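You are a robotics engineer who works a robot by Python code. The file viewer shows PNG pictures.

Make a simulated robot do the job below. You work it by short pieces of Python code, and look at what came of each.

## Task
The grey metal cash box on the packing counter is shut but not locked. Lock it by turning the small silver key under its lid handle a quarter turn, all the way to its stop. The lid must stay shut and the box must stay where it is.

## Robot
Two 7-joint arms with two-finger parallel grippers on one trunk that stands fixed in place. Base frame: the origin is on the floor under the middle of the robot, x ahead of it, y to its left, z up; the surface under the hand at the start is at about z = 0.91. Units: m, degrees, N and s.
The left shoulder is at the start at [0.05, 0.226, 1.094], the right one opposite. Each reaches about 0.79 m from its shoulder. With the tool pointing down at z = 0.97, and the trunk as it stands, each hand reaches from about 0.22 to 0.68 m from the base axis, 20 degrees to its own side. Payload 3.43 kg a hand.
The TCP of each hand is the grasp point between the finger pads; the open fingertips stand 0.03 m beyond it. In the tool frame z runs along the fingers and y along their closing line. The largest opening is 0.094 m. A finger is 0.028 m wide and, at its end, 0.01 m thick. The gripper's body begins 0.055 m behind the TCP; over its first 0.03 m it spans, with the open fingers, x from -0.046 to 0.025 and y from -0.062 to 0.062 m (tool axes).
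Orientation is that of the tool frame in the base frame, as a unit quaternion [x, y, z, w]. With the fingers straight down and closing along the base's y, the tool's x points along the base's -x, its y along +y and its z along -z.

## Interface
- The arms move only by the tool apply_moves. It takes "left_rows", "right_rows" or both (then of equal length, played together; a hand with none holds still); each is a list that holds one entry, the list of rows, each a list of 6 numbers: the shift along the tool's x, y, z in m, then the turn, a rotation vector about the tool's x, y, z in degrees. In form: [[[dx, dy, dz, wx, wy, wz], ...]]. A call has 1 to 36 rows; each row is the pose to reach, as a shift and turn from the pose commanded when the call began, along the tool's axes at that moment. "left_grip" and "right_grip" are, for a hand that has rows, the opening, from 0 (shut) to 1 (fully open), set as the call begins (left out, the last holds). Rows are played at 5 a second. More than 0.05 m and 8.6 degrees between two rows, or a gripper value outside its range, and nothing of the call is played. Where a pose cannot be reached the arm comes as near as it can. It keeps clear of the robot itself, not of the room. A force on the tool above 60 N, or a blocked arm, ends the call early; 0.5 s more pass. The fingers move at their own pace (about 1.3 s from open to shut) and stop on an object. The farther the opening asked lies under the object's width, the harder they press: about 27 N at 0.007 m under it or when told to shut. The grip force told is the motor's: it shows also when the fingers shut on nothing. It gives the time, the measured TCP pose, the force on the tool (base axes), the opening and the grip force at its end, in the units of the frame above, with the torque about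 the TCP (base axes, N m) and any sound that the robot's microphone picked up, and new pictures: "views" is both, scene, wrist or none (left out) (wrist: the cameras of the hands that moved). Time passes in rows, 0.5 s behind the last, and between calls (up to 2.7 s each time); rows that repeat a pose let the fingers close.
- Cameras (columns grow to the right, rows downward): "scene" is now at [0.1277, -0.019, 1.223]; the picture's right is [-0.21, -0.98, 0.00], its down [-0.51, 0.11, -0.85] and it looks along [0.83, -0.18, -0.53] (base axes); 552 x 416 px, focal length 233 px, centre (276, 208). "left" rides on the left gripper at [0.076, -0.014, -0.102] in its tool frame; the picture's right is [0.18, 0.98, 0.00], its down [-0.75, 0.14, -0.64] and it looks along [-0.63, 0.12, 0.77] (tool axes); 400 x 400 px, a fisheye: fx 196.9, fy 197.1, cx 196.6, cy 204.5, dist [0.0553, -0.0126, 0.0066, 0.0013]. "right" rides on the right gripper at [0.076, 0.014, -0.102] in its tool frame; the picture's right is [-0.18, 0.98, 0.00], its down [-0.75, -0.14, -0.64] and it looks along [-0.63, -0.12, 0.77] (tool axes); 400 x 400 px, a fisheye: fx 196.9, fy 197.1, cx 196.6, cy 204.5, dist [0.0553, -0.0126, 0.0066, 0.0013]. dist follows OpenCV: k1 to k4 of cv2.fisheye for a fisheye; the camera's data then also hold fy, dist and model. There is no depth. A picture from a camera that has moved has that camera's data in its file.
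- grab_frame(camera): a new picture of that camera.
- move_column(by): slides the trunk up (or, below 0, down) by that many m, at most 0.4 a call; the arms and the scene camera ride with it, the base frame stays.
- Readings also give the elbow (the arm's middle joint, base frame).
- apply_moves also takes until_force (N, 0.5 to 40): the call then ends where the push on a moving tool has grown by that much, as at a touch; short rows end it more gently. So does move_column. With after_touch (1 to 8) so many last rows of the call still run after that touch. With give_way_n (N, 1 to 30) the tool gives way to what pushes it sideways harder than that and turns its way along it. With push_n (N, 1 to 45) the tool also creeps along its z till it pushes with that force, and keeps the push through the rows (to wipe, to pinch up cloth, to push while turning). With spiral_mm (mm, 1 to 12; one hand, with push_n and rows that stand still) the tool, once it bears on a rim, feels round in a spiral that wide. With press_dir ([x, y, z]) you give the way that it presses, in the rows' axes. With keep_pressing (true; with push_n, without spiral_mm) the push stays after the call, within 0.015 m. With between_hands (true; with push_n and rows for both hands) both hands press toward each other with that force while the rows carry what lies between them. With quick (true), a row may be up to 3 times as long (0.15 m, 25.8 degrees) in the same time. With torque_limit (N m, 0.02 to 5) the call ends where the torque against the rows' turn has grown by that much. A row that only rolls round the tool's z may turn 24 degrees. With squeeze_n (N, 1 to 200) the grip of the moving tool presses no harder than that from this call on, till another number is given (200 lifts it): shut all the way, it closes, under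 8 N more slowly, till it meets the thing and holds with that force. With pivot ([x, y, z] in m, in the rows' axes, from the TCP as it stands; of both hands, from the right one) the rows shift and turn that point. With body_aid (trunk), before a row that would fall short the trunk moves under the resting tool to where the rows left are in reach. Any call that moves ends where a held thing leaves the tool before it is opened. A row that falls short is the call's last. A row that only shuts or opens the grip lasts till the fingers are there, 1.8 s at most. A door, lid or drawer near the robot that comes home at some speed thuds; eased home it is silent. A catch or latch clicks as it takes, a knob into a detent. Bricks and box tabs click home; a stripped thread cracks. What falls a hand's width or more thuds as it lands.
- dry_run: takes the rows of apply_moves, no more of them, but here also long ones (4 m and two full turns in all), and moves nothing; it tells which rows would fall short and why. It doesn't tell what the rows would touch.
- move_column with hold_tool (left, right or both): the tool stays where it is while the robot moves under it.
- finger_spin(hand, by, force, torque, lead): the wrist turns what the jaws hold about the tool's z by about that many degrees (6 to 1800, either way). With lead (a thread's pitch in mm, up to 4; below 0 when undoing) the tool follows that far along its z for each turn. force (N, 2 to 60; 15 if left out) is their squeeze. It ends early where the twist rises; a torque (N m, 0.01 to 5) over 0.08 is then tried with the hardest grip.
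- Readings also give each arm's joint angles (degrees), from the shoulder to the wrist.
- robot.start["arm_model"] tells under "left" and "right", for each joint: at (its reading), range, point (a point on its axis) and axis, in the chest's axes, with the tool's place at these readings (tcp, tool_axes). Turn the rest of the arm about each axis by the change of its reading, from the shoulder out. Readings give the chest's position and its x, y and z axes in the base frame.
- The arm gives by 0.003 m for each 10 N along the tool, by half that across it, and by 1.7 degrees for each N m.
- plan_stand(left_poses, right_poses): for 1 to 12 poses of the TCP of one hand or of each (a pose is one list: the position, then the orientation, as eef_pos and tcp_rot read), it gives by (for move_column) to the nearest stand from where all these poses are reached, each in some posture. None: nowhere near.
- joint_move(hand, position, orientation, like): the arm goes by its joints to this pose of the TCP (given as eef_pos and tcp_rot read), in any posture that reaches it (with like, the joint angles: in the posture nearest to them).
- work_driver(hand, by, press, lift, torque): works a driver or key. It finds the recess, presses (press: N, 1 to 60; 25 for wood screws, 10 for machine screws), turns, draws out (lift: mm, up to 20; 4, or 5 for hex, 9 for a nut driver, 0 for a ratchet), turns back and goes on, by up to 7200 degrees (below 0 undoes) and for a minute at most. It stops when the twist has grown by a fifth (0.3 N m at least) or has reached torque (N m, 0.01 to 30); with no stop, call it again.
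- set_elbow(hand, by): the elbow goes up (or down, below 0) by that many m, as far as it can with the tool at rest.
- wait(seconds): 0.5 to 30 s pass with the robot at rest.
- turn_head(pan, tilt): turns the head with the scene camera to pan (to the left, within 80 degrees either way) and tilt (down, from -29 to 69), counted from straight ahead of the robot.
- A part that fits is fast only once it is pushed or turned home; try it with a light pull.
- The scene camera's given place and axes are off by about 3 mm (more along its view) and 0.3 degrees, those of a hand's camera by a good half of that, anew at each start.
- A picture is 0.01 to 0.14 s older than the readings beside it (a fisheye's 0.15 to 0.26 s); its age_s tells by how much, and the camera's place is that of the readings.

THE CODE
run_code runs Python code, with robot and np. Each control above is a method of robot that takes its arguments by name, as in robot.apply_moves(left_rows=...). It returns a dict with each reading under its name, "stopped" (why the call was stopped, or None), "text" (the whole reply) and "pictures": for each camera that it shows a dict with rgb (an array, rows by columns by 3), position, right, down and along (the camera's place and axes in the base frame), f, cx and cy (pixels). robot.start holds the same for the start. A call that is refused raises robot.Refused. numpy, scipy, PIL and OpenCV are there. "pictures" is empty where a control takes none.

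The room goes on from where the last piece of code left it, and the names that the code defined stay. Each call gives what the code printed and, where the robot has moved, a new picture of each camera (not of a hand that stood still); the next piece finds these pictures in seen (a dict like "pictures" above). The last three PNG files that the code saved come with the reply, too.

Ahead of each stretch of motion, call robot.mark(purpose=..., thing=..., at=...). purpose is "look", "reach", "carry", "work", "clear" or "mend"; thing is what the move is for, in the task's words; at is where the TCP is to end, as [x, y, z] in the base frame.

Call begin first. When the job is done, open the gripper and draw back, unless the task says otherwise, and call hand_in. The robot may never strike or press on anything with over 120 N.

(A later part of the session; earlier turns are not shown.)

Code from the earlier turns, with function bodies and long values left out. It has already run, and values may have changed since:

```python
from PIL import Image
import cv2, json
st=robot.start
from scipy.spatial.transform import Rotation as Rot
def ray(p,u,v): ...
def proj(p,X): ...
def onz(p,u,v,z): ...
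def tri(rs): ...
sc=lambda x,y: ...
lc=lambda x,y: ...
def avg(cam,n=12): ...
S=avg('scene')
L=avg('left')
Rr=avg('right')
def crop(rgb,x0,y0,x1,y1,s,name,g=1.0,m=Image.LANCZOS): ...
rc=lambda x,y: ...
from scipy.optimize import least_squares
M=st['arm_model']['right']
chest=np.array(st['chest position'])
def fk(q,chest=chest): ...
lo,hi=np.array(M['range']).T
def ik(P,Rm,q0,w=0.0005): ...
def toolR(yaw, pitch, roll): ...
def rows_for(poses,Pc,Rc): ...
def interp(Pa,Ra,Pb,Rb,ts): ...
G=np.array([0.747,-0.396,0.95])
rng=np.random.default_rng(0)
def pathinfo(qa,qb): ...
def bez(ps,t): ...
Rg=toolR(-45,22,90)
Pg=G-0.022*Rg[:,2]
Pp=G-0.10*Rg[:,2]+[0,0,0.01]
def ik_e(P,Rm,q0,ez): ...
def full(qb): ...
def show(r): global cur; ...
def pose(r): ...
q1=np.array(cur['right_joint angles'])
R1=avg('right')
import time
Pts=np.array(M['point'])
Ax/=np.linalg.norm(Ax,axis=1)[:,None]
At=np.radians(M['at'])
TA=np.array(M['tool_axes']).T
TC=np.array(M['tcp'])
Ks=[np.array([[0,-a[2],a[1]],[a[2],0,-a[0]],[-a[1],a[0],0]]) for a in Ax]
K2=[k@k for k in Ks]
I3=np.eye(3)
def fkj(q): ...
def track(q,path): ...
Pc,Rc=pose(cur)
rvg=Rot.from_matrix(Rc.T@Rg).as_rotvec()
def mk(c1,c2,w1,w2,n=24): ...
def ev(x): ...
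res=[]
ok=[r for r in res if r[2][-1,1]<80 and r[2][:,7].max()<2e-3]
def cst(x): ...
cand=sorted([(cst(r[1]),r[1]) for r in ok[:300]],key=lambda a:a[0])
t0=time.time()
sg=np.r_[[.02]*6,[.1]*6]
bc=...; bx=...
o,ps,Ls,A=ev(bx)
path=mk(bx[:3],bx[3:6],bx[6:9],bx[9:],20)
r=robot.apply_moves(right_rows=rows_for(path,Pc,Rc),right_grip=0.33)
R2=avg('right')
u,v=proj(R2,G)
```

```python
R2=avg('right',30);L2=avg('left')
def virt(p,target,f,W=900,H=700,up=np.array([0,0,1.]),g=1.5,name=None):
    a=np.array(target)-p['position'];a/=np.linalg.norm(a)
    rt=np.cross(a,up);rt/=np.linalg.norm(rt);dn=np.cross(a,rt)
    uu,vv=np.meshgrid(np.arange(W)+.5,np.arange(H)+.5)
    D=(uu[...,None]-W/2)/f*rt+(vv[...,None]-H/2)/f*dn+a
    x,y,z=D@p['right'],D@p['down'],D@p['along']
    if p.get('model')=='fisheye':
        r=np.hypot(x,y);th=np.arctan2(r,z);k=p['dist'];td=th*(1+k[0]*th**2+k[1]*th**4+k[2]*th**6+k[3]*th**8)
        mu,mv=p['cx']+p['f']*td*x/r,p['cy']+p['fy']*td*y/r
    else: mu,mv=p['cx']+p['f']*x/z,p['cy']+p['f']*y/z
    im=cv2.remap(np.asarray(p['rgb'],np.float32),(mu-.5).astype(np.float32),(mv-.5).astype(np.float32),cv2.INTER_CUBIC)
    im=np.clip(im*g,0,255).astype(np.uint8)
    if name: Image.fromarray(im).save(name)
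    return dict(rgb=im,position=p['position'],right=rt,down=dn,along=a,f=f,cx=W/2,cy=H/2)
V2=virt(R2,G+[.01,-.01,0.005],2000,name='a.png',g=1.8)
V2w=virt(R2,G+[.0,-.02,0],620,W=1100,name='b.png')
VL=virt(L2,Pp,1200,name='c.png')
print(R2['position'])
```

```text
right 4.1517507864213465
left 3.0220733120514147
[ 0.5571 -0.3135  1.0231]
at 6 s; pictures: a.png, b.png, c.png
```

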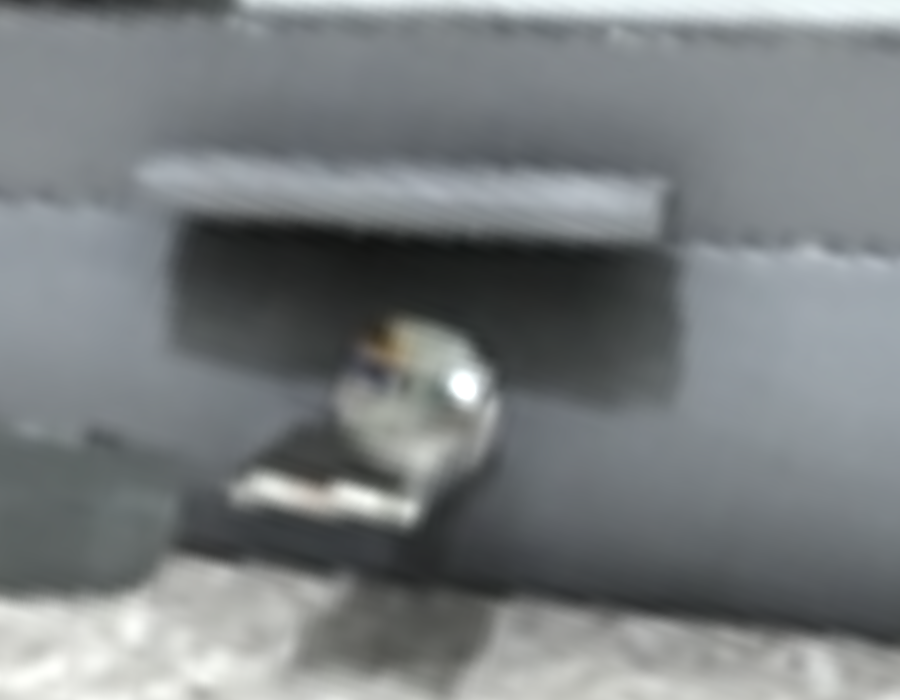

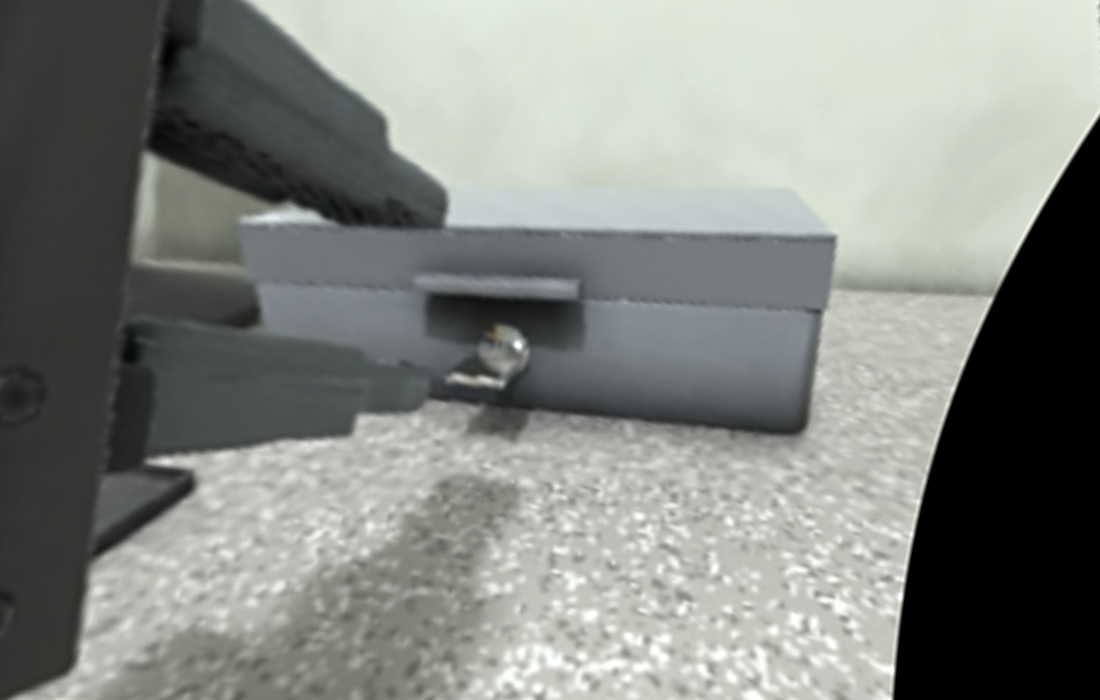

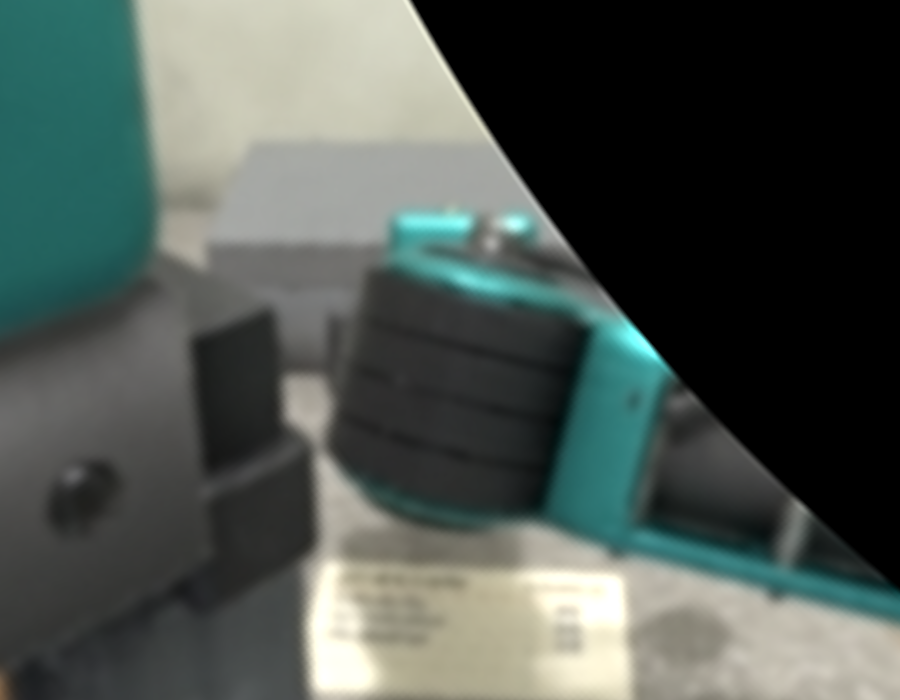

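```python
T=G+[.02,-.02,0]
VS=virt(S,T,2700,W=1100,name='a.png');VL0=virt(L,T,2200,W=1100,name='b.png');V1=virt(R1,T,1900,W=1100,name='c.png')
```

```text
at 6 s; pictures: a.png, b.png, c.png
```

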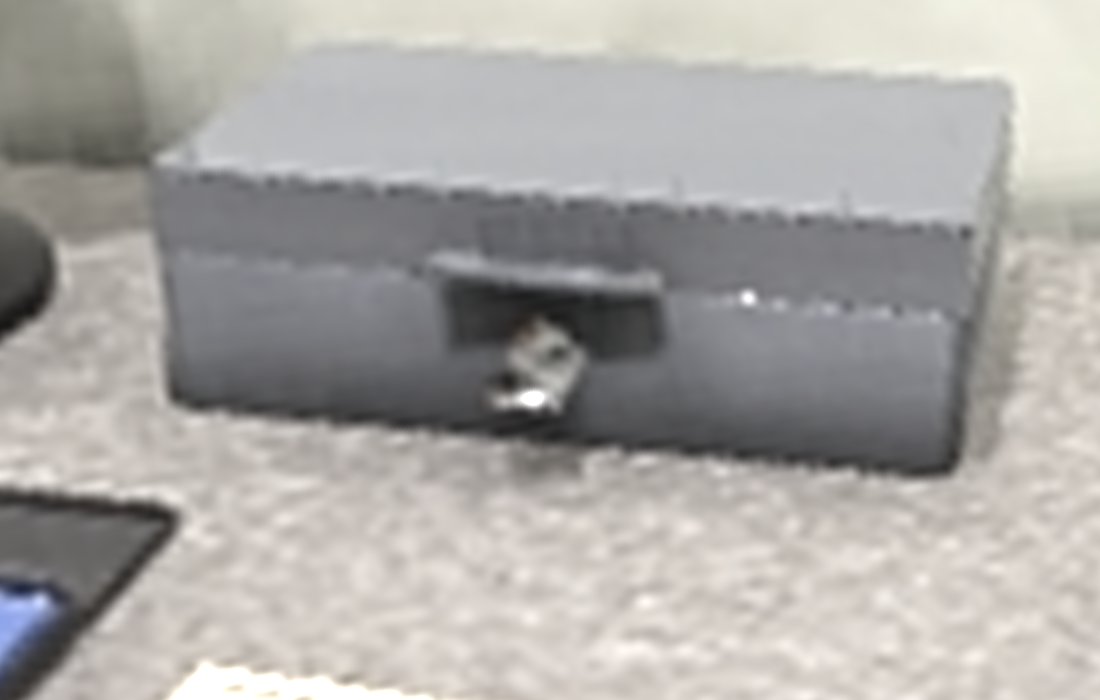

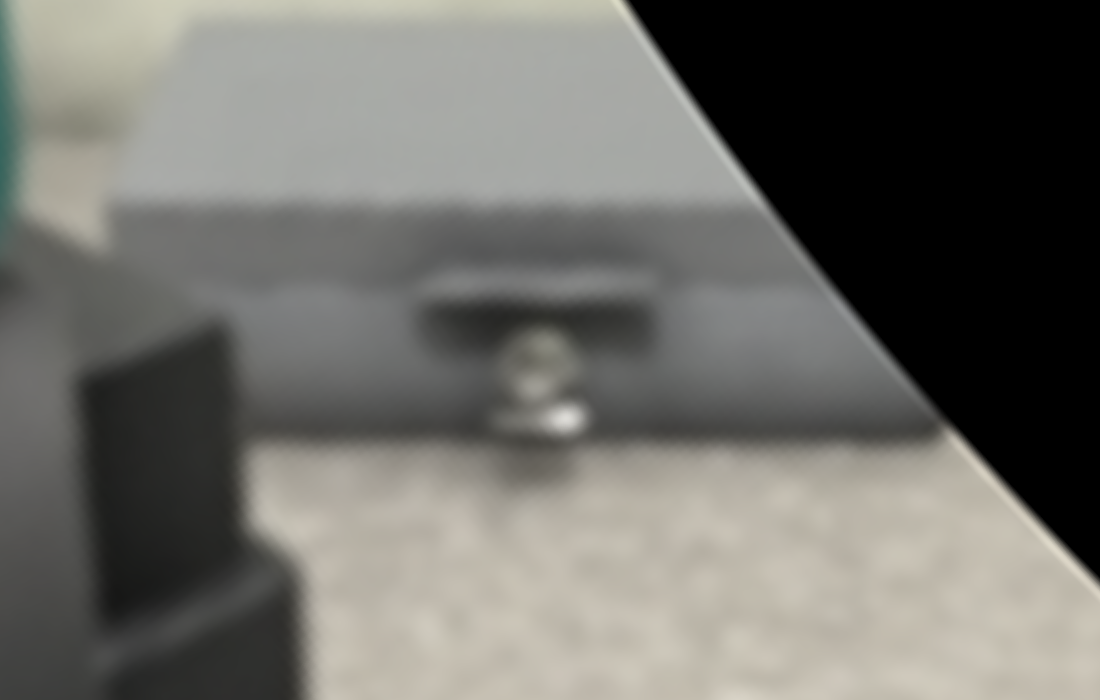

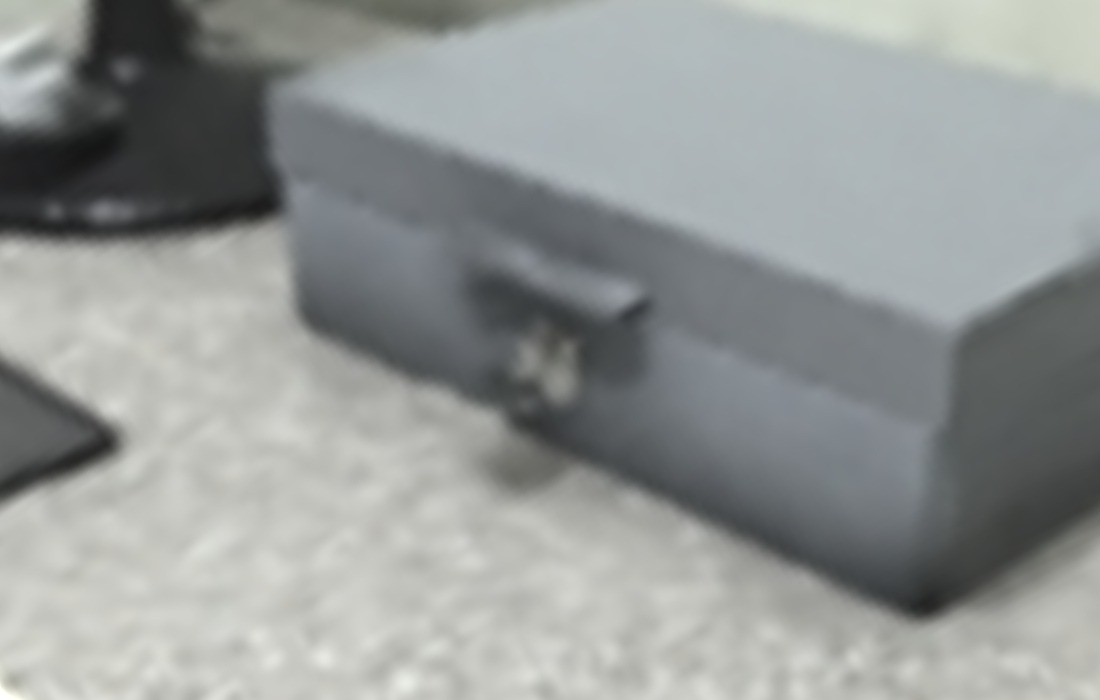

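```python
obs=dict(
 keyend=[(V2,325,500),(VS,527,401),(VL0,540,420)],
 keyR=[(V2,418,514),(VS,563,405),(VL0,587,420),(V1,530,410)],
 keyL=[(V2,232,488),(VS,490,399),(VL0,494,420)],
 lock=[(V2,417,395),(VS,546,355),(VL0,538,368),(V1,549,360)],
 TL=[(V2w,241,222),(VS,154,163),(VL0,105,204),(V1,268,92)],
 TR=[(V2w,836,237),(VS,976,229),(V1,955,336)],
 BR=[(V2w,800,434),(VS,950,477),(V1,922,618)],
 lipR=[(V2,660,236),(VS,655,290),(VL0,655,295),(V1,615,319)],
 lipL=[(V2,140,190),(VS,428,268),(VL0,420,293)])
X={}
for k,o in obs.items():
    X[k],e=tri([ray(*a) for a in o]);print(k,X[k],np.array(e))
d=X['TL']-X['TR'];print(np.linalg.norm(d),np.degrees(np.arctan2(d[1],d[0])))
a=onz(V2w,430,398,.915);b=onz(V2w,780,433,.915);print(a,b,np.degrees(np.arctan2(*(a-b)[[1,0]])))
a=onz(VL0,250,440,.915);b=onz(VL0,920,441,.915);print(a,b,np.degrees(np.arctan2(*(a-b)[[1,0]])))
a=onz(V1,320,339,.915);b=onz(V1,900,611,.915);print(a,b,np.degrees(np.arctan2(*(a-b)[[1,0]])))
Pc,Rc=pose(cur)
def draw(V,segs,name,col=(255,0,0)):
    im=V['rgb'].copy()
    for s in segs:
        pts=np.array([proj(V,p) for p in s]);cv2.polylines(im,[np.round((pts-.5)*16).astype(np.int32)],False,col,1,cv2.LINE_AA,4)
    Image.fromarray(im).save(name)
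def fing(P,R,w):
    o=[]
    for s in(1,-1):
        o.append([P+R@np.array(p) for p in [(.014,s*w/2,0),(.014,s*w/2,.03),(-.014,s*w/2,.03),(-.014,s*(w/2+.01),.03),(.014,s*(w/2+.01),.03),(.014,s*w/2,.03),(-.014,s*w/2,.03),(-.014,s*w/2,0)]])
    return o
Vf=virt(R2,Pc+.03*Rc[:,2],1400,g=2.2);draw(Vf,fing(Pc,Rc,cur['right_width']),'a.png')
```

```text
keyend [ 0.7389 -0.3861  0.9481] [0.0032 0.0041 0.0018]
keyR [ 0.7487 -0.4071  0.9391] [0.0083 0.002  0.0041 0.0044]
keyL [ 0.7495 -0.3796  0.9466] [0.0031 0.0047 0.0023]
lock [ 0.7709 -0.4137  0.9452] [0.0053 0.0036 0.0017 0.002 ]
TL [ 0.8565 -0.3286  0.9941] [0.0056 0.0052 0.0011 0.0015]
TR [ 0.698  -0.51    0.9895] [0.0059 0.0065 0.003 ]
BR [ 0.7019 -0.5097  0.9113] [0.0051 0.0057 0.0025]
lipR [ 0.7425 -0.4319  0.9707] [0.0062 0.0046 0.0012 0.001 ]
lipL [ 0.7809 -0.3796  0.975 ] [0.0042 0.004  0.0009]
0.24093719109027734 48.8560798502081
[ 0.8049 -0.3869  0.915 ] [ 0.7067 -0.4961  0.915 ] 48.01454260880549
[ 0.8378 -0.3592  0.915 ] [ 0.6945 -0.5008  0.915 ] 44.65215848277493
[ 0.848  -0.3422  0.915 ] [ 0.6961 -0.5014  0.915 ] 46.34410124978707
at 6 s; pictures: a.png
```

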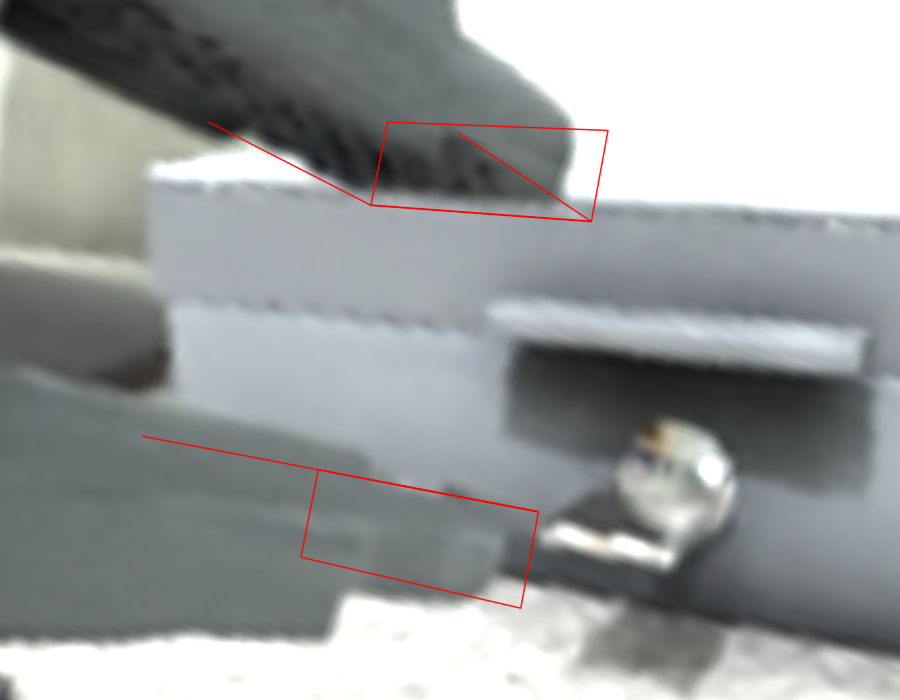

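```python
def ortho(p,z,x0,x1,y0,y1,res=0.0007,g=1.1):
    # picture: columns = -y, rows = -x
    ys=np.arange(y1,y0,-res);xs=np.arange(x1,x0,-res)
    YY,XX=np.meshgrid(ys,xs);D=np.dstack([XX,YY,XX*0+z])-p['position']
    x,y,zz=D@p['right'],D@p['down'],D@p['along']
    if p.get('model')=='fisheye':
        r=np.hypot(x,y);th=np.arctan2(r,zz);k=p['dist'];td=th*(1+k[0]*th**2+k[1]*th**4+k[2]*th**6+k[3]*th**8)
        mu,mv=p['cx']+p['f']*td*x/r,p['cy']+p['fy']*td*y/r
    else: mu,mv=p['cx']+p['f']*x/zz,p['cy']+p['f']*y/zz
    return np.clip(g*cv2.remap(np.asarray(p['rgb'],np.float32),(mu-.5).astype(np.float32),(mv-.5).astype(np.float32),cv2.INTER_CUBIC),0,255).astype(np.uint8)
ims=[ortho(p,.915,.52,.80,-.43,-.15)[:400,:400] for p in (S,L,Rr,R1,R2,L2)]
Image.fromarray(np.vstack([np.hstack(ims[:3]),np.hstack(ims[3:])])).save('a.png')
print({k:v for k,v in R2.items() if k!='rgb'})
print(Rc.T@(R2['position']-Pc),Rc.T@R2['right'],Rc.T@R2['down'],Rc.T@R2['along'])
```

```text
{'position': array([ 0.5571, -0.3135,  1.0231]), 'right': array([-0.1349,  0.387 , -0.9122]), 'down': array([0.1501, 0.918 , 0.3672]), 'along': array([ 0.9794, -0.0873, -0.1819]), 'f': 196.9, 'cx': 196.6, 'cy': 204.5, 'fy': 197.1, 'dist': array([ 0.0553, -0.0126,  0.0066,  0.0013]), 'model': 'fisheye', 'age_s': 0.239}
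[ 0.0765  0.0154 -0.1019] [-0.1855  0.9827  0.0017] [-0.7529 -0.141  -0.6429] [-0.6315 -0.1205  0.7659]
at 6 s; pictures: a.png
```

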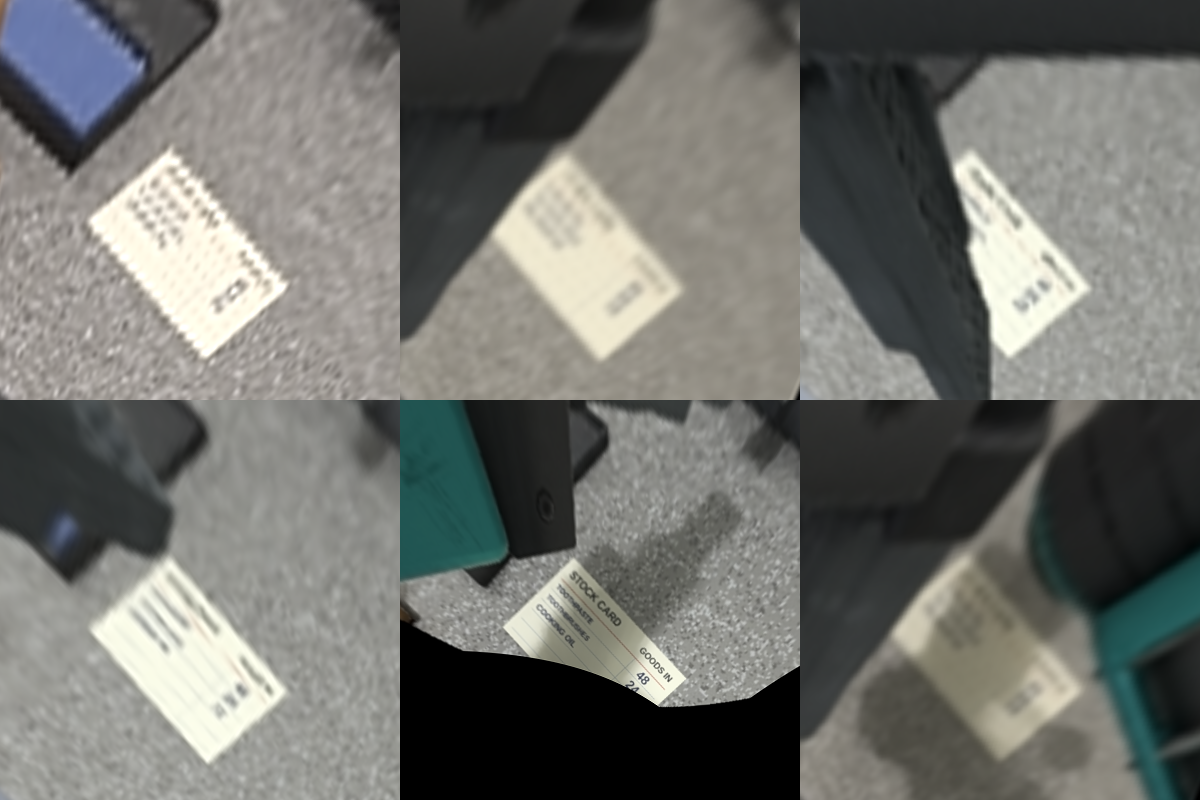

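```python
views=dict(S=(S,'s'),L=(L,'l'),Rr=(Rr,'r'),R1=(R1,'r'),R2=(R2,'r'))
src={id(V2):'R2',id(V2w):'R2',id(VS):'S',id(VL0):'L',id(V1):'R1'}
O=[]
for k,o in obs.items():
    for V,u,v in o:
        if k=='keyR' and V is V1: continue
        n=src[id(V)];a,d=ray(V,u,v);O.append((k,n,proj(views[n][0],a+d)))
op=lambda u,v:np.array([.80-v*.0007,-.15-u*.0007,.915])
for k,dd in dict(c1=dict(S=(171,150),L=(168,152),Rr=(171,150),R1=(170,156),R2=(173,157)),c2=dict(S=(288,286),L=(283,289),Rr=(289,288),R1=(286,292),R2=(286,281)),c3=dict(S=(90,220),R1=(91,228),R2=(103,227)),c4=dict(S=(207,357),L=(202,360),Rr=(208,356),R1=(209,362))).items():
    for n,uv in dd.items():O.append((k,n,proj(views[n][0],op(*uv))))
def corr(p,e):
    B=np.c_[p['right'],p['down'],p['along']];B2=B@Rot.from_rotvec(e[3:6]).as_matrix()
    q=dict(p);q['position']=p['position']+B@e[:3];q['right'],q['down'],q['along']=B2.T
    q['f']=p['f']*(1+e[6])
    if 'fy' in p:q['fy']=p['fy']*(1+e[6])
    return q
def BA(O,sf=1e-4,verbose=True):
    names=sorted({o[0] for o in O})
    x0=np.r_[np.zeros(21),np.concatenate([tri([ray(views[n][0],*uv) for k,n,uv in O if k==m])[0] for m in names])]
    sig=np.r_[.003,.003,.005,[.0052]*3,sf,[.0017,.0017,.003],[.003]*3,sf,[.0017,.0017,.003],[.003]*3,sf]
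    def f(x):
        E=dict(zip('slr',x[:21].reshape(3,7)));C={n:corr(p,E[c]) for n,(p,c) in views.items()};XX=dict(zip(names,x[21:].reshape(-1,3)))
        return np.r_[np.concatenate([(proj(C[n],XX[k])-uv)/.5 for k,n,uv in O]),x[:21]/sig]
    s=least_squares(f,x0,x_scale=1e-3,loss='soft_l1');XX=dict(zip(names,s.x[21:].reshape(-1,3)))
    if verbose:
        print('cost',s.cost);print(s.x[:21].reshape(3,7))
        for m in names:print(m,XX[m],[(n,np.round(s.fun[2*i:2*i+2]*.5,1).tolist()) for i,(k,n,uv) in enumerate(O) if k==m])
    return XX,dict(zip('slr',s.x[:21].reshape(3,7)))
XX,E=BA(O);XX,E=BA(O,0.02)
```

```text
cost 45.385519463349
[[-0.0005  0.0071  0.0022 -0.0029 -0.0044 -0.0283  0.    ]
 [ 0.0019 -0.0001  0.0005  0.0012  0.0065 -0.0071  0.    ]
 [ 0.0007 -0.0001 -0.0016  0.0016 -0.0035  0.0006  0.    ]]
BR [ 0.7056 -0.5095  0.9104] [('R2', [0.4, -0.3]), ('S', [-0.3, -0.2]), ('R1', [-0.7, 1.7])]
TL [ 0.8696 -0.3267  0.9887] [('R2', [-0.2, -0.4]), ('S', [0.2, 0.1]), ('L', [0.6, 0.1]), ('R1', [0.5, 0.5])]
TR [ 0.7009 -0.5079  0.9902] [('R2', [0.3, -0.4]), ('S', [-0.3, -0.4]), ('R1', [-0.2, 2.7])]
c1 [ 0.7007 -0.2674  0.9059] [('S', [0.2, 0.0]), ('L', [0.2, -0.9]), ('Rr', [0.2, -0.7]), ('R1', [-0.3, -0.9]), ('R2', [-0.4, 0.3])]
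c2 [ 0.6044 -0.352   0.9084] [('S', [0.6, 0.3]), ('L', [-0.7, -0.1]), ('Rr', [0.3, 0.7]), ('R1', [-2.0, -0.2]), ('R2', [0.2, 0.2])]
c3 [ 0.6499 -0.2112  0.9024] [('S', [0.2, 1.0]), ('R1', [-0.4, -2.4]), ('R2', [-0.1, 0.3])]
c4 [ 0.5537 -0.2938  0.9078] [('S', [-0.2, 0.3]), ('L', [-0.2, -0.1]), ('Rr', [0.2, -0.3]), ('R1', [-0.7, 0.2])]
keyL [ 0.7639 -0.3824  0.9389] [('R2', [0.1, -0.1]), ('S', [-0.6, -0.5]), ('L', [-0.1, -0.1])]
keyR [ 0.7419 -0.3962  0.9414] [('R2', [-0.0, -0.0]), ('S', [0.1, -0.2]), ('L', [0.2, -0.1])]
keyend [ 0.7534 -0.3899  0.94  ] [('R2', [0.0, -0.1]), ('S', [-0.3, -0.3]), ('L', [-0.0, -0.1])]
lipL [ 0.7947 -0.3817  0.9684] [('R2', [-0.0, 0.1]), ('S', [0.3, 0.1]), ('L', [0.1, 0.1])]
lipR [ 0.753  -0.4333  0.9661] [('R2', [0.1, -0.6]), ('S', [-0.1, 0.1]), ('L', [0.2, 0.7]), ('R1', [0.1, 0.7])]
lock [ 0.784  -0.4156  0.9393] [('R2', [0.2, -0.5]), ('S', [0.0, -0.0]), ('L', [0.1, 1.2]), ('R1', [0.2, 0.6])]
cost 41.89993675506308
[[ 0.0004  0.0071  0.0009 -0.002  -0.0014 -0.0277  0.0177]
 [ 0.0007 -0.0003 -0.0011  0.0019  0.0018 -0.0049  0.0113]
 [ 0.0016  0.0003 -0.0053  0.0062 -0.0007  0.0017  0.021 ]]
BR [ 0.7043 -0.5064  0.9103] [('R2', [0.4, -0.3]), ('S', [-0.3, -0.2]), ('R1', [-0.7, 1.3])]
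TL [ 0.8665 -0.3268  0.9869] [('R2', [-0.2, -0.2]), ('S', [0.2, 0.0]), ('L', [0.6, -0.0]), ('R1', [0.3, 0.2])]
TR [ 0.6997 -0.5051  0.9889] [('R2', [0.3, -0.4]), ('S', [-0.4, -0.4]), ('R1', [-0.2, 2.3])]
c1 [ 0.6988 -0.2678  0.9062] [('S', [0.2, 0.1]), ('L', [0.2, -0.9]), ('Rr', [0.2, -0.3]), ('R1', [-0.1, -1.3]), ('R2', [-0.4, 0.2])]
c2 [ 0.6021 -0.3505  0.91  ] [('S', [0.8, 0.3]), ('L', [-1.0, -0.3]), ('Rr', [0.4, 0.8]), ('R1', [-1.4, -0.2]), ('R2', [0.2, 0.2])]
c3 [ 0.6485 -0.2125  0.9034] [('S', [0.2, 0.9]), ('R1', [-0.2, -2.6]), ('R2', [-0.2, 0.3])]
c4 [ 0.5529 -0.2932  0.9087] [('S', [-0.2, 0.4]), ('L', [-0.3, -0.1]), ('Rr', [0.3, -0.1]), ('R1', [-0.4, 0.1])]
keyL [ 0.7615 -0.3814  0.9383] [('R2', [0.1, -0.1]), ('S', [-0.5, -0.5]), ('L', [-0.1, -0.1])]
keyR [ 0.7397 -0.395   0.9408] [('R2', [-0.0, -0.0]), ('S', [0.1, -0.2]), ('L', [0.2, -0.1])]
keyend [ 0.7511 -0.3888  0.9393] [('R2', [0.0, -0.1]), ('S', [-0.2, -0.3]), ('L', [-0.0, -0.1])]
lipL [ 0.7922 -0.3808  0.9672] [('R2', [-0.0, 0.1]), ('S', [0.3, 0.1]), ('L', [0.1, 0.1])]
lipR [ 0.7503 -0.4312  0.9653] [('R2', [0.0, -0.5]), ('S', [-0.1, 0.1]), ('L', [0.2, 0.7]), ('R1', [0.2, 0.3])]
lock [ 0.7809 -0.4136  0.9389] [('R2', [0.1, -0.4]), ('S', [0.0, -0.0]), ('L', [0.0, 1.3]), ('R1', [0.3, 0.3])]
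at 6 s; pictures: none, as the robot has not moved
```

```python
pn=['z0','cx','cy','cyaw','cl','cw','bx','by','byaw','W','H','Wb','lipw','lipd','liph','kd','kh','kw','lockd','ku']
p0=np.array([.91,.625,-.282,.7,.127,.076,.778,-.42,.8,.25,.08,.24,.065,.012,.058,.04,.032,.023,.005,0])
def model(p):
    m=dict(zip(pn,p));Z=np.array([0,0,1.])
    u=np.array([np.cos(m['cyaw']),np.sin(m['cyaw']),0]);n=np.array([-u[1],u[0],0]);c=np.array([m['cx'],m['cy'],m['z0']])
    o=dict(c1=c+u*m['cl']/2-n*m['cw']/2,c2=c-u*m['cl']/2-n*m['cw']/2,c3=c+u*m['cl']/2+n*m['cw']/2,c4=c-u*m['cl']/2+n*m['cw']/2)
    u=np.array([np.cos(m['byaw']),np.sin(m['byaw']),0]);n=np.array([-u[1],u[0],0]);c=np.array([m['bx'],m['by'],m['z0']])
    o.update(TL=c+u*m['W']/2+Z*m['H'],TR=c-u*m['W']/2+Z*m['H'],BR=c-u*m['Wb']/2-n*.001)
    l=c+n*m['lipd']+Z*m['liph'];o.update(lipL=l+u*m['lipw']/2,lipR=l-u*m['lipw']/2)
    k=c+n*m['kd']+Z*m['kh']+u*m['ku'];o.update(keyend=k,keyL=k+u*m['kw']/2,keyR=k-u*m['kw']/2,lock=c+n*m['lockd']+Z*m['kh']+u*m['ku'])
    return o
def MF(O,sp=.003,sr=.008,sf=1e-4):
    vn=list(views);N=len(pn)
    def f(x):
        XX=model(x[:N]);E=x[N:].reshape(-1,7);C={n:corr(views[n][0],e) for n,e in zip(vn,E)}
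        return np.r_[np.concatenate([(proj(C[n],XX[k])-uv)/.5 for k,n,uv in O]),(E/np.r_[[sp]*3,[sr]*3,sf]).ravel()]
    s=least_squares(f,np.r_[p0,np.zeros(7*len(vn))],x_scale=1e-3,loss='soft_l1')
    print('cost',s.cost,{k:round(float(v),4) for k,v in zip(pn,s.x)})
    for n,e in zip(vn,s.x[N:].reshape(-1,7)):
        p=views[n][0];B=np.c_[p['right'],p['down'],p['along']];print(n,B@e[:3],np.degrees(B@e[3:6]),e[6].round(4),'rms',np.sqrt(np.mean([s.fun[2*i:2*i+2]**2 for i,o in enumerate(O) if o[1]==n])).round(2)*.5)
    return s.x[:N],dict(zip(vn,s.x[N:].reshape(-1,7)))
pm,E=MF(O);print(model(pm)['keyend'])
C2=corr(R2,E['R2'])
def to_reported(Xw,C,p):
    B=np.c_[p['right'],p['down'],p['along']];B2=np.c_[C['right'],C['down'],C['along']]
    return p['position']+B@B2.T@(Xw-C['position'])
for k,v in model(pm).items():print(k,v,to_reported(v,C2,R2))
```

```text
cost 18.54709637015805 {'z0': 0.9068, 'cx': 0.6272, 'cy': -0.2818, 'cyaw': 0.7139, 'cl': 0.1277, 'cw': 0.0756, 'bx': 0.785, 'by': -0.4226, 'byaw': 0.8017, 'W': 0.2502, 'H': 0.0792, 'Wb': 0.2449, 'lipw': 0.0682, 'lipd': 0.0146, 'liph': 0.0572, 'kd': 0.0407, 'kh': 0.0293, 'kw': 0.0235, 'lockd': 0.0048, 'ku': -0.0004}
S [-0.0004  0.0007 -0.001 ] [-0.1224  0.4637  0.4214] 0.0 rms 0.255
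L [ 0.0006  0.001  -0.0008] [0.0517 0.1641 0.3506] 0.0 rms 0.24
Rr [ 0.0001 -0.0002 -0.0007] [-0.1221  0.123   0.0708] 0.0 rms 0.15
R1 [ 0.0008 -0.0014  0.0003] [ 0.0255  0.3065 -0.3757] -0.0 rms 0.28
R2 [-0.0011 -0.0004  0.0027] [ 1.3499  0.76   -1.457 ] -0.0 rms 0.285
[ 0.7555 -0.3946  0.9361]
c1 [ 0.7002 -0.2686  0.9068] [ 0.7017 -0.2673  0.9049]
c2 [ 0.6036 -0.3522  0.9068] [ 0.6073 -0.3534  0.9057]
c3 [ 0.6507 -0.2114  0.9068] [ 0.6508 -0.2115  0.9029]
c4 [ 0.5541 -0.2951  0.9068] [ 0.5564 -0.2975  0.9037]
TL [ 0.872  -0.3327  0.986 ] [ 0.8741 -0.3252  0.9879]
TR [ 0.698  -0.5125  0.986 ] [ 0.7046 -0.5094  0.9899]
BR [ 0.7006 -0.5113  0.9068] [ 0.7083 -0.5099  0.9107]
lipL [ 0.7983 -0.388   0.964 ] [ 0.802  -0.3828  0.9662]
lipR [ 0.7508 -0.437   0.964 ] [ 0.7558 -0.4331  0.9668]
keyend [ 0.7555 -0.3946  0.9361] [ 0.7598 -0.3912  0.938 ]
keyL [ 0.7637 -0.3862  0.9361] [ 0.7678 -0.3825  0.9379]
keyR [ 0.7473 -0.403   0.9361] [ 0.7518 -0.3998  0.9381]
lock [ 0.7813 -0.4196  0.9361] [ 0.7863 -0.4155  0.9389]
at 6 s; pictures: none, as the robot has not moved
```

```python
R3=avg('right',20);print(np.abs(R3['rgb']-R2['rgb']).mean(),{k:v for k,v in R3.items() if k!='rgb'})
r=robot.wait(seconds=0.5);show(r)
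R3=avg('right',20);print(np.abs(R3['rgb']-R2['rgb']).mean(),{k:v for k,v in R3.items() if k!='rgb'})
V3=virt(R3,G+[.01,-.01,0.005],2000,name='a.png',g=1.8)
V3w=virt(R3,G+[.0,-.02,0],620,W=1100,name='b.png')
q=np.array(cur['right_joint angles']);p,R,_=fk(q,np.array(cur['chest position']));print(p,Rot.from_matrix(R@pose(cur)[1].T).as_rotvec(degrees=True))
```

```text
right 5.805914607551673
1.0120297569444445 {'position': array([ 0.5571, -0.3135,  1.0231]), 'right': array([-0.1349,  0.387 , -0.9122]), 'down': array([0.1501, 0.918 , 0.3672]), 'along': array([ 0.9794, -0.0873, -0.1819]), 'f': 196.9, 'cx': 196.6, 'cy': 204.5, 'fy': 197.1, 'dist': array([ 0.0553, -0.0126,  0.0066,  0.0013]), 'model': 'fisheye', 'age_s': 0.239}
None | time: 6.6 ; right_eef_pos: [0.6819, -0.3297, 0.9969] ; right_tcp_rot: [-0.319, 0.765, -0.517, 0.212] ; right_ft_force: [-0.1, -0.5, 0.3] ; right_mean force: [0.21, -0.07, -0.21] ; right_torque: [0.0, 0.03, 0.01] ; right_width: 0.031 ; right_finger_force: 0.0 ; right_joint angles: [72.8, 30.2, -64.5, 71.7, 3.7, -86.1, -13.3] ; right_elbow: [0.3106, -0.3632, 1.0198] ; trunk travel left (down, up): [-0.121, 0.145] ; chest position: [-0.0003, -0.0, 1.0942]
right 5.397439631294029
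7.356862395833333 {'position': array([ 0.5559, -0.3131,  1.0218]), 'right': array([-0.1336,  0.3886, -0.9117]), 'down': array([0.1497, 0.9173, 0.369 ]), 'along': array([ 0.9796, -0.0871, -0.1807]), 'f': 196.9, 'cx': 196.6, 'cy': 204.5, 'fy': 197.1, 'dist': array([ 0.0553, -0.0126,  0.0066,  0.0013]), 'model': 'fisheye', 'age_s': 0.248}
[ 0.6811 -0.3305  0.9979] [ 0.0418 -0.0168  0.0204]
at 7 s; pictures: scene, a.png, b.png
```

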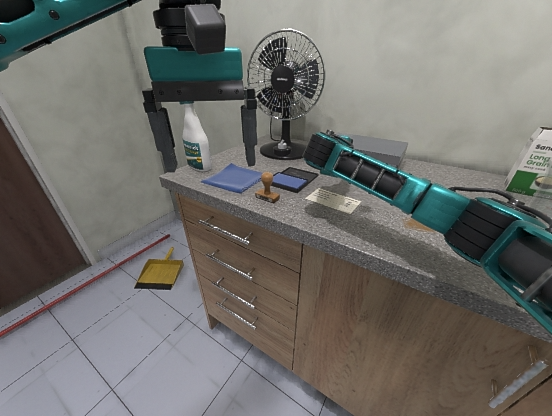

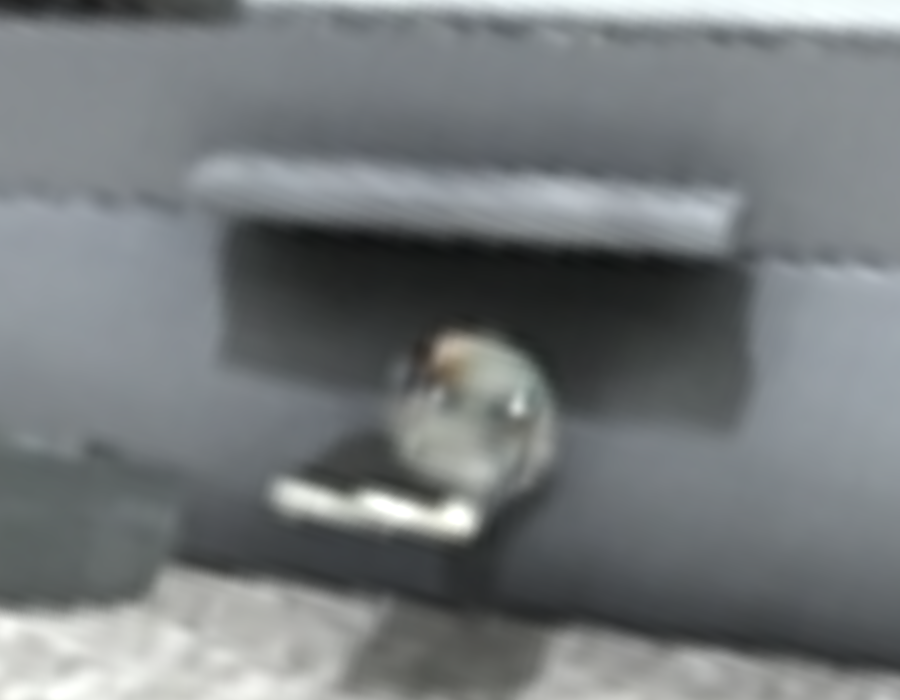

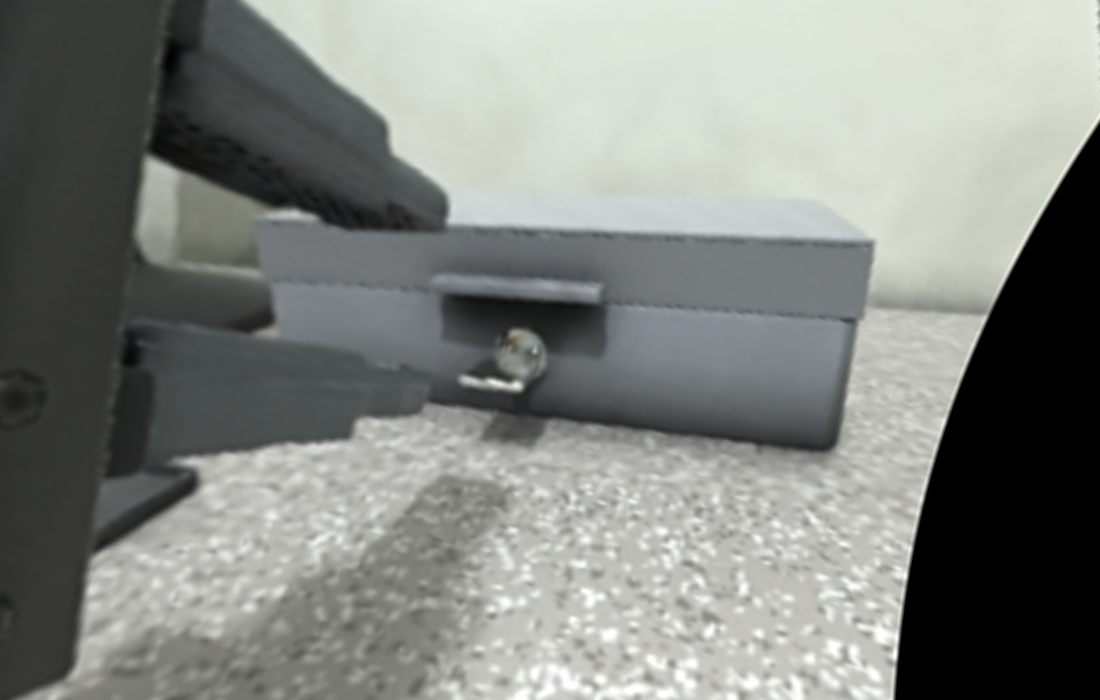

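```python
Image.fromarray(ortho(R3,.915,.52,.80,-.43,-.15,res=.00035)).save('a.png')
```

```text
at 7 s; pictures: a.png
```

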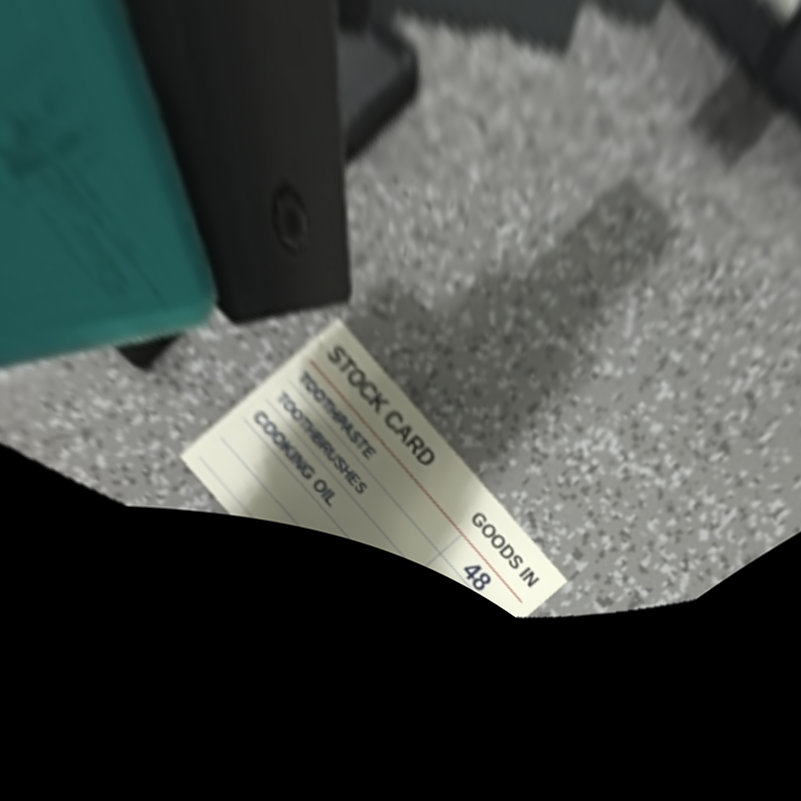

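```python
views['R3']=(R3,'r')
def add(k,n,V,u,v):
    a,d=ray(V,u,v);O.append((k,n,proj(views[n][0],a+d)))
for k,V,u,v in [('keyend',V3,372,509),('keyL',V3,270,494),('keyR',V3,477,524),('lock',V3,470,414),('lipL',V3,190,188),('lipR',V3,733,248),('TL',V3w,257,221),('TR',V3w,874,242),('BR',V3w,832,451)]:add(k,'R3',V,u,v)
for k,uv in dict(c1=(339,319),c2=(568,581),c3=(181,457)).items():O.append((k,'R3',proj(R3,op(uv[0]/2,uv[1]/2))))
PRI=dict(S=(.003,.005),L=(.002,.003),Rr=(.002,.003),R1=(.004,.01),R2=(.03,.05),R3=(.002,.003))
def MF(O):
    vn=list(views);N=len(pn);sig=np.array([[PRI[n][0]]*3+[PRI[n][1]]*3+[1e-4] for n in vn])
    def f(x):
        XX=model(x[:N]);E=x[N:].reshape(-1,7);C={n:corr(views[n][0],e) for n,e in zip(vn,E)}
        return np.r_[np.concatenate([(proj(C[n],XX[k])-uv)/.4 for k,n,uv in O]),(E/sig).ravel()]
    s=least_squares(f,np.r_[p0,np.zeros(7*len(vn))],x_scale=1e-3,loss='soft_l1')
    print('cost',s.cost,{k:round(float(v),4) for k,v in zip(pn,s.x)})
    for n,e in zip(vn,s.x[N:].reshape(-1,7)):
        p=views[n][0];B=np.c_[p['right'],p['down'],p['along']];print(n,B@e[:3],np.degrees(B@e[3:6]),'rms',np.sqrt(np.mean([s.fun[2*i:2*i+2]**2 for i,o in enumerate(O) if o[1]==n])).round(2)*.4)
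    return s.x[:N],dict(zip(vn,s.x[N:].reshape(-1,7)))
pm,E=MF(O);C3=corr(R3,E['R3'])
for k,v in model(pm).items():print(k,v,to_reported(v,C3,R3))
# gripper outline from the scene camera (left hand) 
PL=np.array(st['left_eef_pos']);RL=Rot.from_quat(st['left_tcp_rot']).as_matrix()
def ontool(p,u,v,P,R,ax,val):
    o,d=ray(p,u,v);o=R.T@(o-P);d=R.T@d;return o+d*(val-o[ax])/d[ax]
for n,(x,y) in dict(bodyL=(148,612),bodyR=(683,600),tealL=(85,290),tealR=(668,295),tealL2=(128,488),tealR2=(678,483)).items():print(n,ontool(S,130+x/6,y/6,PL,RL,0,.025))
for n,(x,y) in dict(camlow=(490,328),camback=(485,150),camtop=(420,35)).items():print(n,[ontool(S,130+x/6,y/6,PL,RL,0,xx) for xx in(.09,.11,.13)])
```

```text
cost 31.377491179740854 {'z0': 0.9126, 'cx': 0.6216, 'cy': -0.281, 'cyaw': 0.7139, 'cl': 0.126, 'cw': 0.0752, 'bx': 0.7761, 'by': -0.4205, 'byaw': 0.7959, 'W': 0.2472, 'H': 0.0784, 'Wb': 0.2418, 'lipw': 0.0676, 'lipd': 0.0144, 'liph': 0.0567, 'kd': 0.0399, 'kh': 0.0293, 'kw': 0.0239, 'lockd': 0.0052, 'ku': -0.0001}
S [ 0.0001  0.0003 -0.0006] [-0.0828  0.2742  0.1675] rms 0.27999999999999997
L [-0.     -0.0002 -0.0004] [-0.0224  0.087   0.0311] rms 0.2
Rr [-0.0011  0.0011 -0.0008] [0.0236 0.077  0.0497] rms 0.18000000000000002
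R1 [-0.0007  0.0001  0.0032] [ 0.2656  0.4159 -0.3836] rms 0.30000000000000004
R2 [-0.0061  0.0011  0.0076] [ 1.4253  0.8678 -1.7118] rms 0.41600000000000004
R3 [ 0.0013 -0.001   0.0006] [ 0.0751 -0.0256 -0.0602] rms 0.38
c1 [ 0.6939 -0.2681  0.9126] [ 0.6925 -0.2671  0.9119]
c2 [ 0.5986 -0.3506  0.9126] [ 0.5973 -0.3497  0.912 ]
c3 [ 0.6446 -0.2113  0.9126] [ 0.6432 -0.2103  0.9118]
c4 [ 0.5494 -0.2938  0.9126] [ 0.5481 -0.2929  0.912 ]
TL [ 0.8625 -0.3322  0.991 ] [ 0.8612 -0.3309  0.9903]
TR [ 0.6896 -0.5088  0.991 ] [ 0.6885 -0.5077  0.9906]
BR [ 0.6922 -0.5076  0.9126] [ 0.6911 -0.5066  0.9122]
lipL [ 0.7894 -0.3863  0.9693] [ 0.7882 -0.3851  0.9687]
lipR [ 0.7422 -0.4346  0.9693] [ 0.741  -0.4335  0.9688]
keyend [ 0.7475 -0.3927  0.942 ] [ 0.7463 -0.3916  0.9414]
keyL [ 0.7559 -0.3842  0.942 ] [ 0.7546 -0.383   0.9414]
keyR [ 0.7391 -0.4012  0.942 ] [ 0.7379 -0.4001  0.9414]
lock [ 0.7723 -0.417   0.942 ] [ 0.7711 -0.4158  0.9414]
bodyL [ 0.025   0.0478 -0.0583]
bodyR [ 0.025  -0.0457 -0.058 ]
tealL [ 0.025   0.0453 -0.1049]
tealR [ 0.025  -0.0464 -0.1053]
tealL2 [ 0.025   0.0461 -0.0774]
tealR2 [ 0.025  -0.0461 -0.0773]
camlow [array([ 0.09  , -0.0171, -0.0986]), array([ 0.11  , -0.0173, -0.0981]), array([ 0.13  , -0.0175, -0.0975])]
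camback [array([ 0.09 , -0.019, -0.117]), array([ 0.11  , -0.019 , -0.1148]), array([ 0.13  , -0.0191, -0.1126])]
camtop [array([ 0.09  , -0.013 , -0.1276]), array([ 0.11  , -0.0136, -0.1245]), array([ 0.13  , -0.0142, -0.1213])]
at 7 s; pictures: none, as the robot has not moved
```

```python
yaw=-44.4;ax=np.array([np.cos(np.radians(yaw)),np.sin(np.radians(yaw)),0]);lf=np.array([-ax[1],ax[0],0])
KE=np.array([0.7472,-0.3920,0.9412]);G=KE+0.006*ax
Rg=toolR(yaw,20,90);Pg=G-0.024*Rg[:,2];Pn=Pg-0.024*Rg[:,2]
def ss(n):
    t=np.linspace(0,1,n+1)[1:];return t**3*(10-15*t+6*t*t)
Pc,Rc=pose(cur)
robot.mark(purpose='reach',thing='small silver key of the cash box',at=[float(v) for v in Pg])
r=robot.apply_moves(right_rows=rows_for(interp(Pc,Rc,Pn,Rg,ss(9)),Pc,Rc),right_grip=0.21);show(r);print(Pn)
R4=avg('right',20)
V4=virt(R4,KE,2400,name='a.png',g=2.0)
V4w=virt(R4,KE+[.0,-.03,0],560,W=1100,name='b.png')
```

```text
None | time: 9.2 ; right_eef_pos: [0.7188, -0.3647, 0.959] ; right_tcp_rot: [-0.314, 0.756, -0.529, 0.224] ; right_ft_force: [0.0, -0.3, 0.0] ; right_torque: [0.0, 0.0, 0.03] ; right_width: 0.02 ; right_finger_force: 0.1 ; right_joint angles: [71.5, 27.1, -65.6, 56.3, -0.3, -72.1, -10.2] ; right_elbow: [0.3163, -0.3484, 1.0142] ; right joints allow a turn about the tool's z of: [210.0, -190.0] ; trunk travel left (down, up): [-0.121, 0.145] ; chest position: [-0.0003, -0.0, 1.0943]
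[ 0.7193 -0.3646  0.9576]
right 5.171424413560837
at 9 s; pictures: scene, right, a.png, b.png
```

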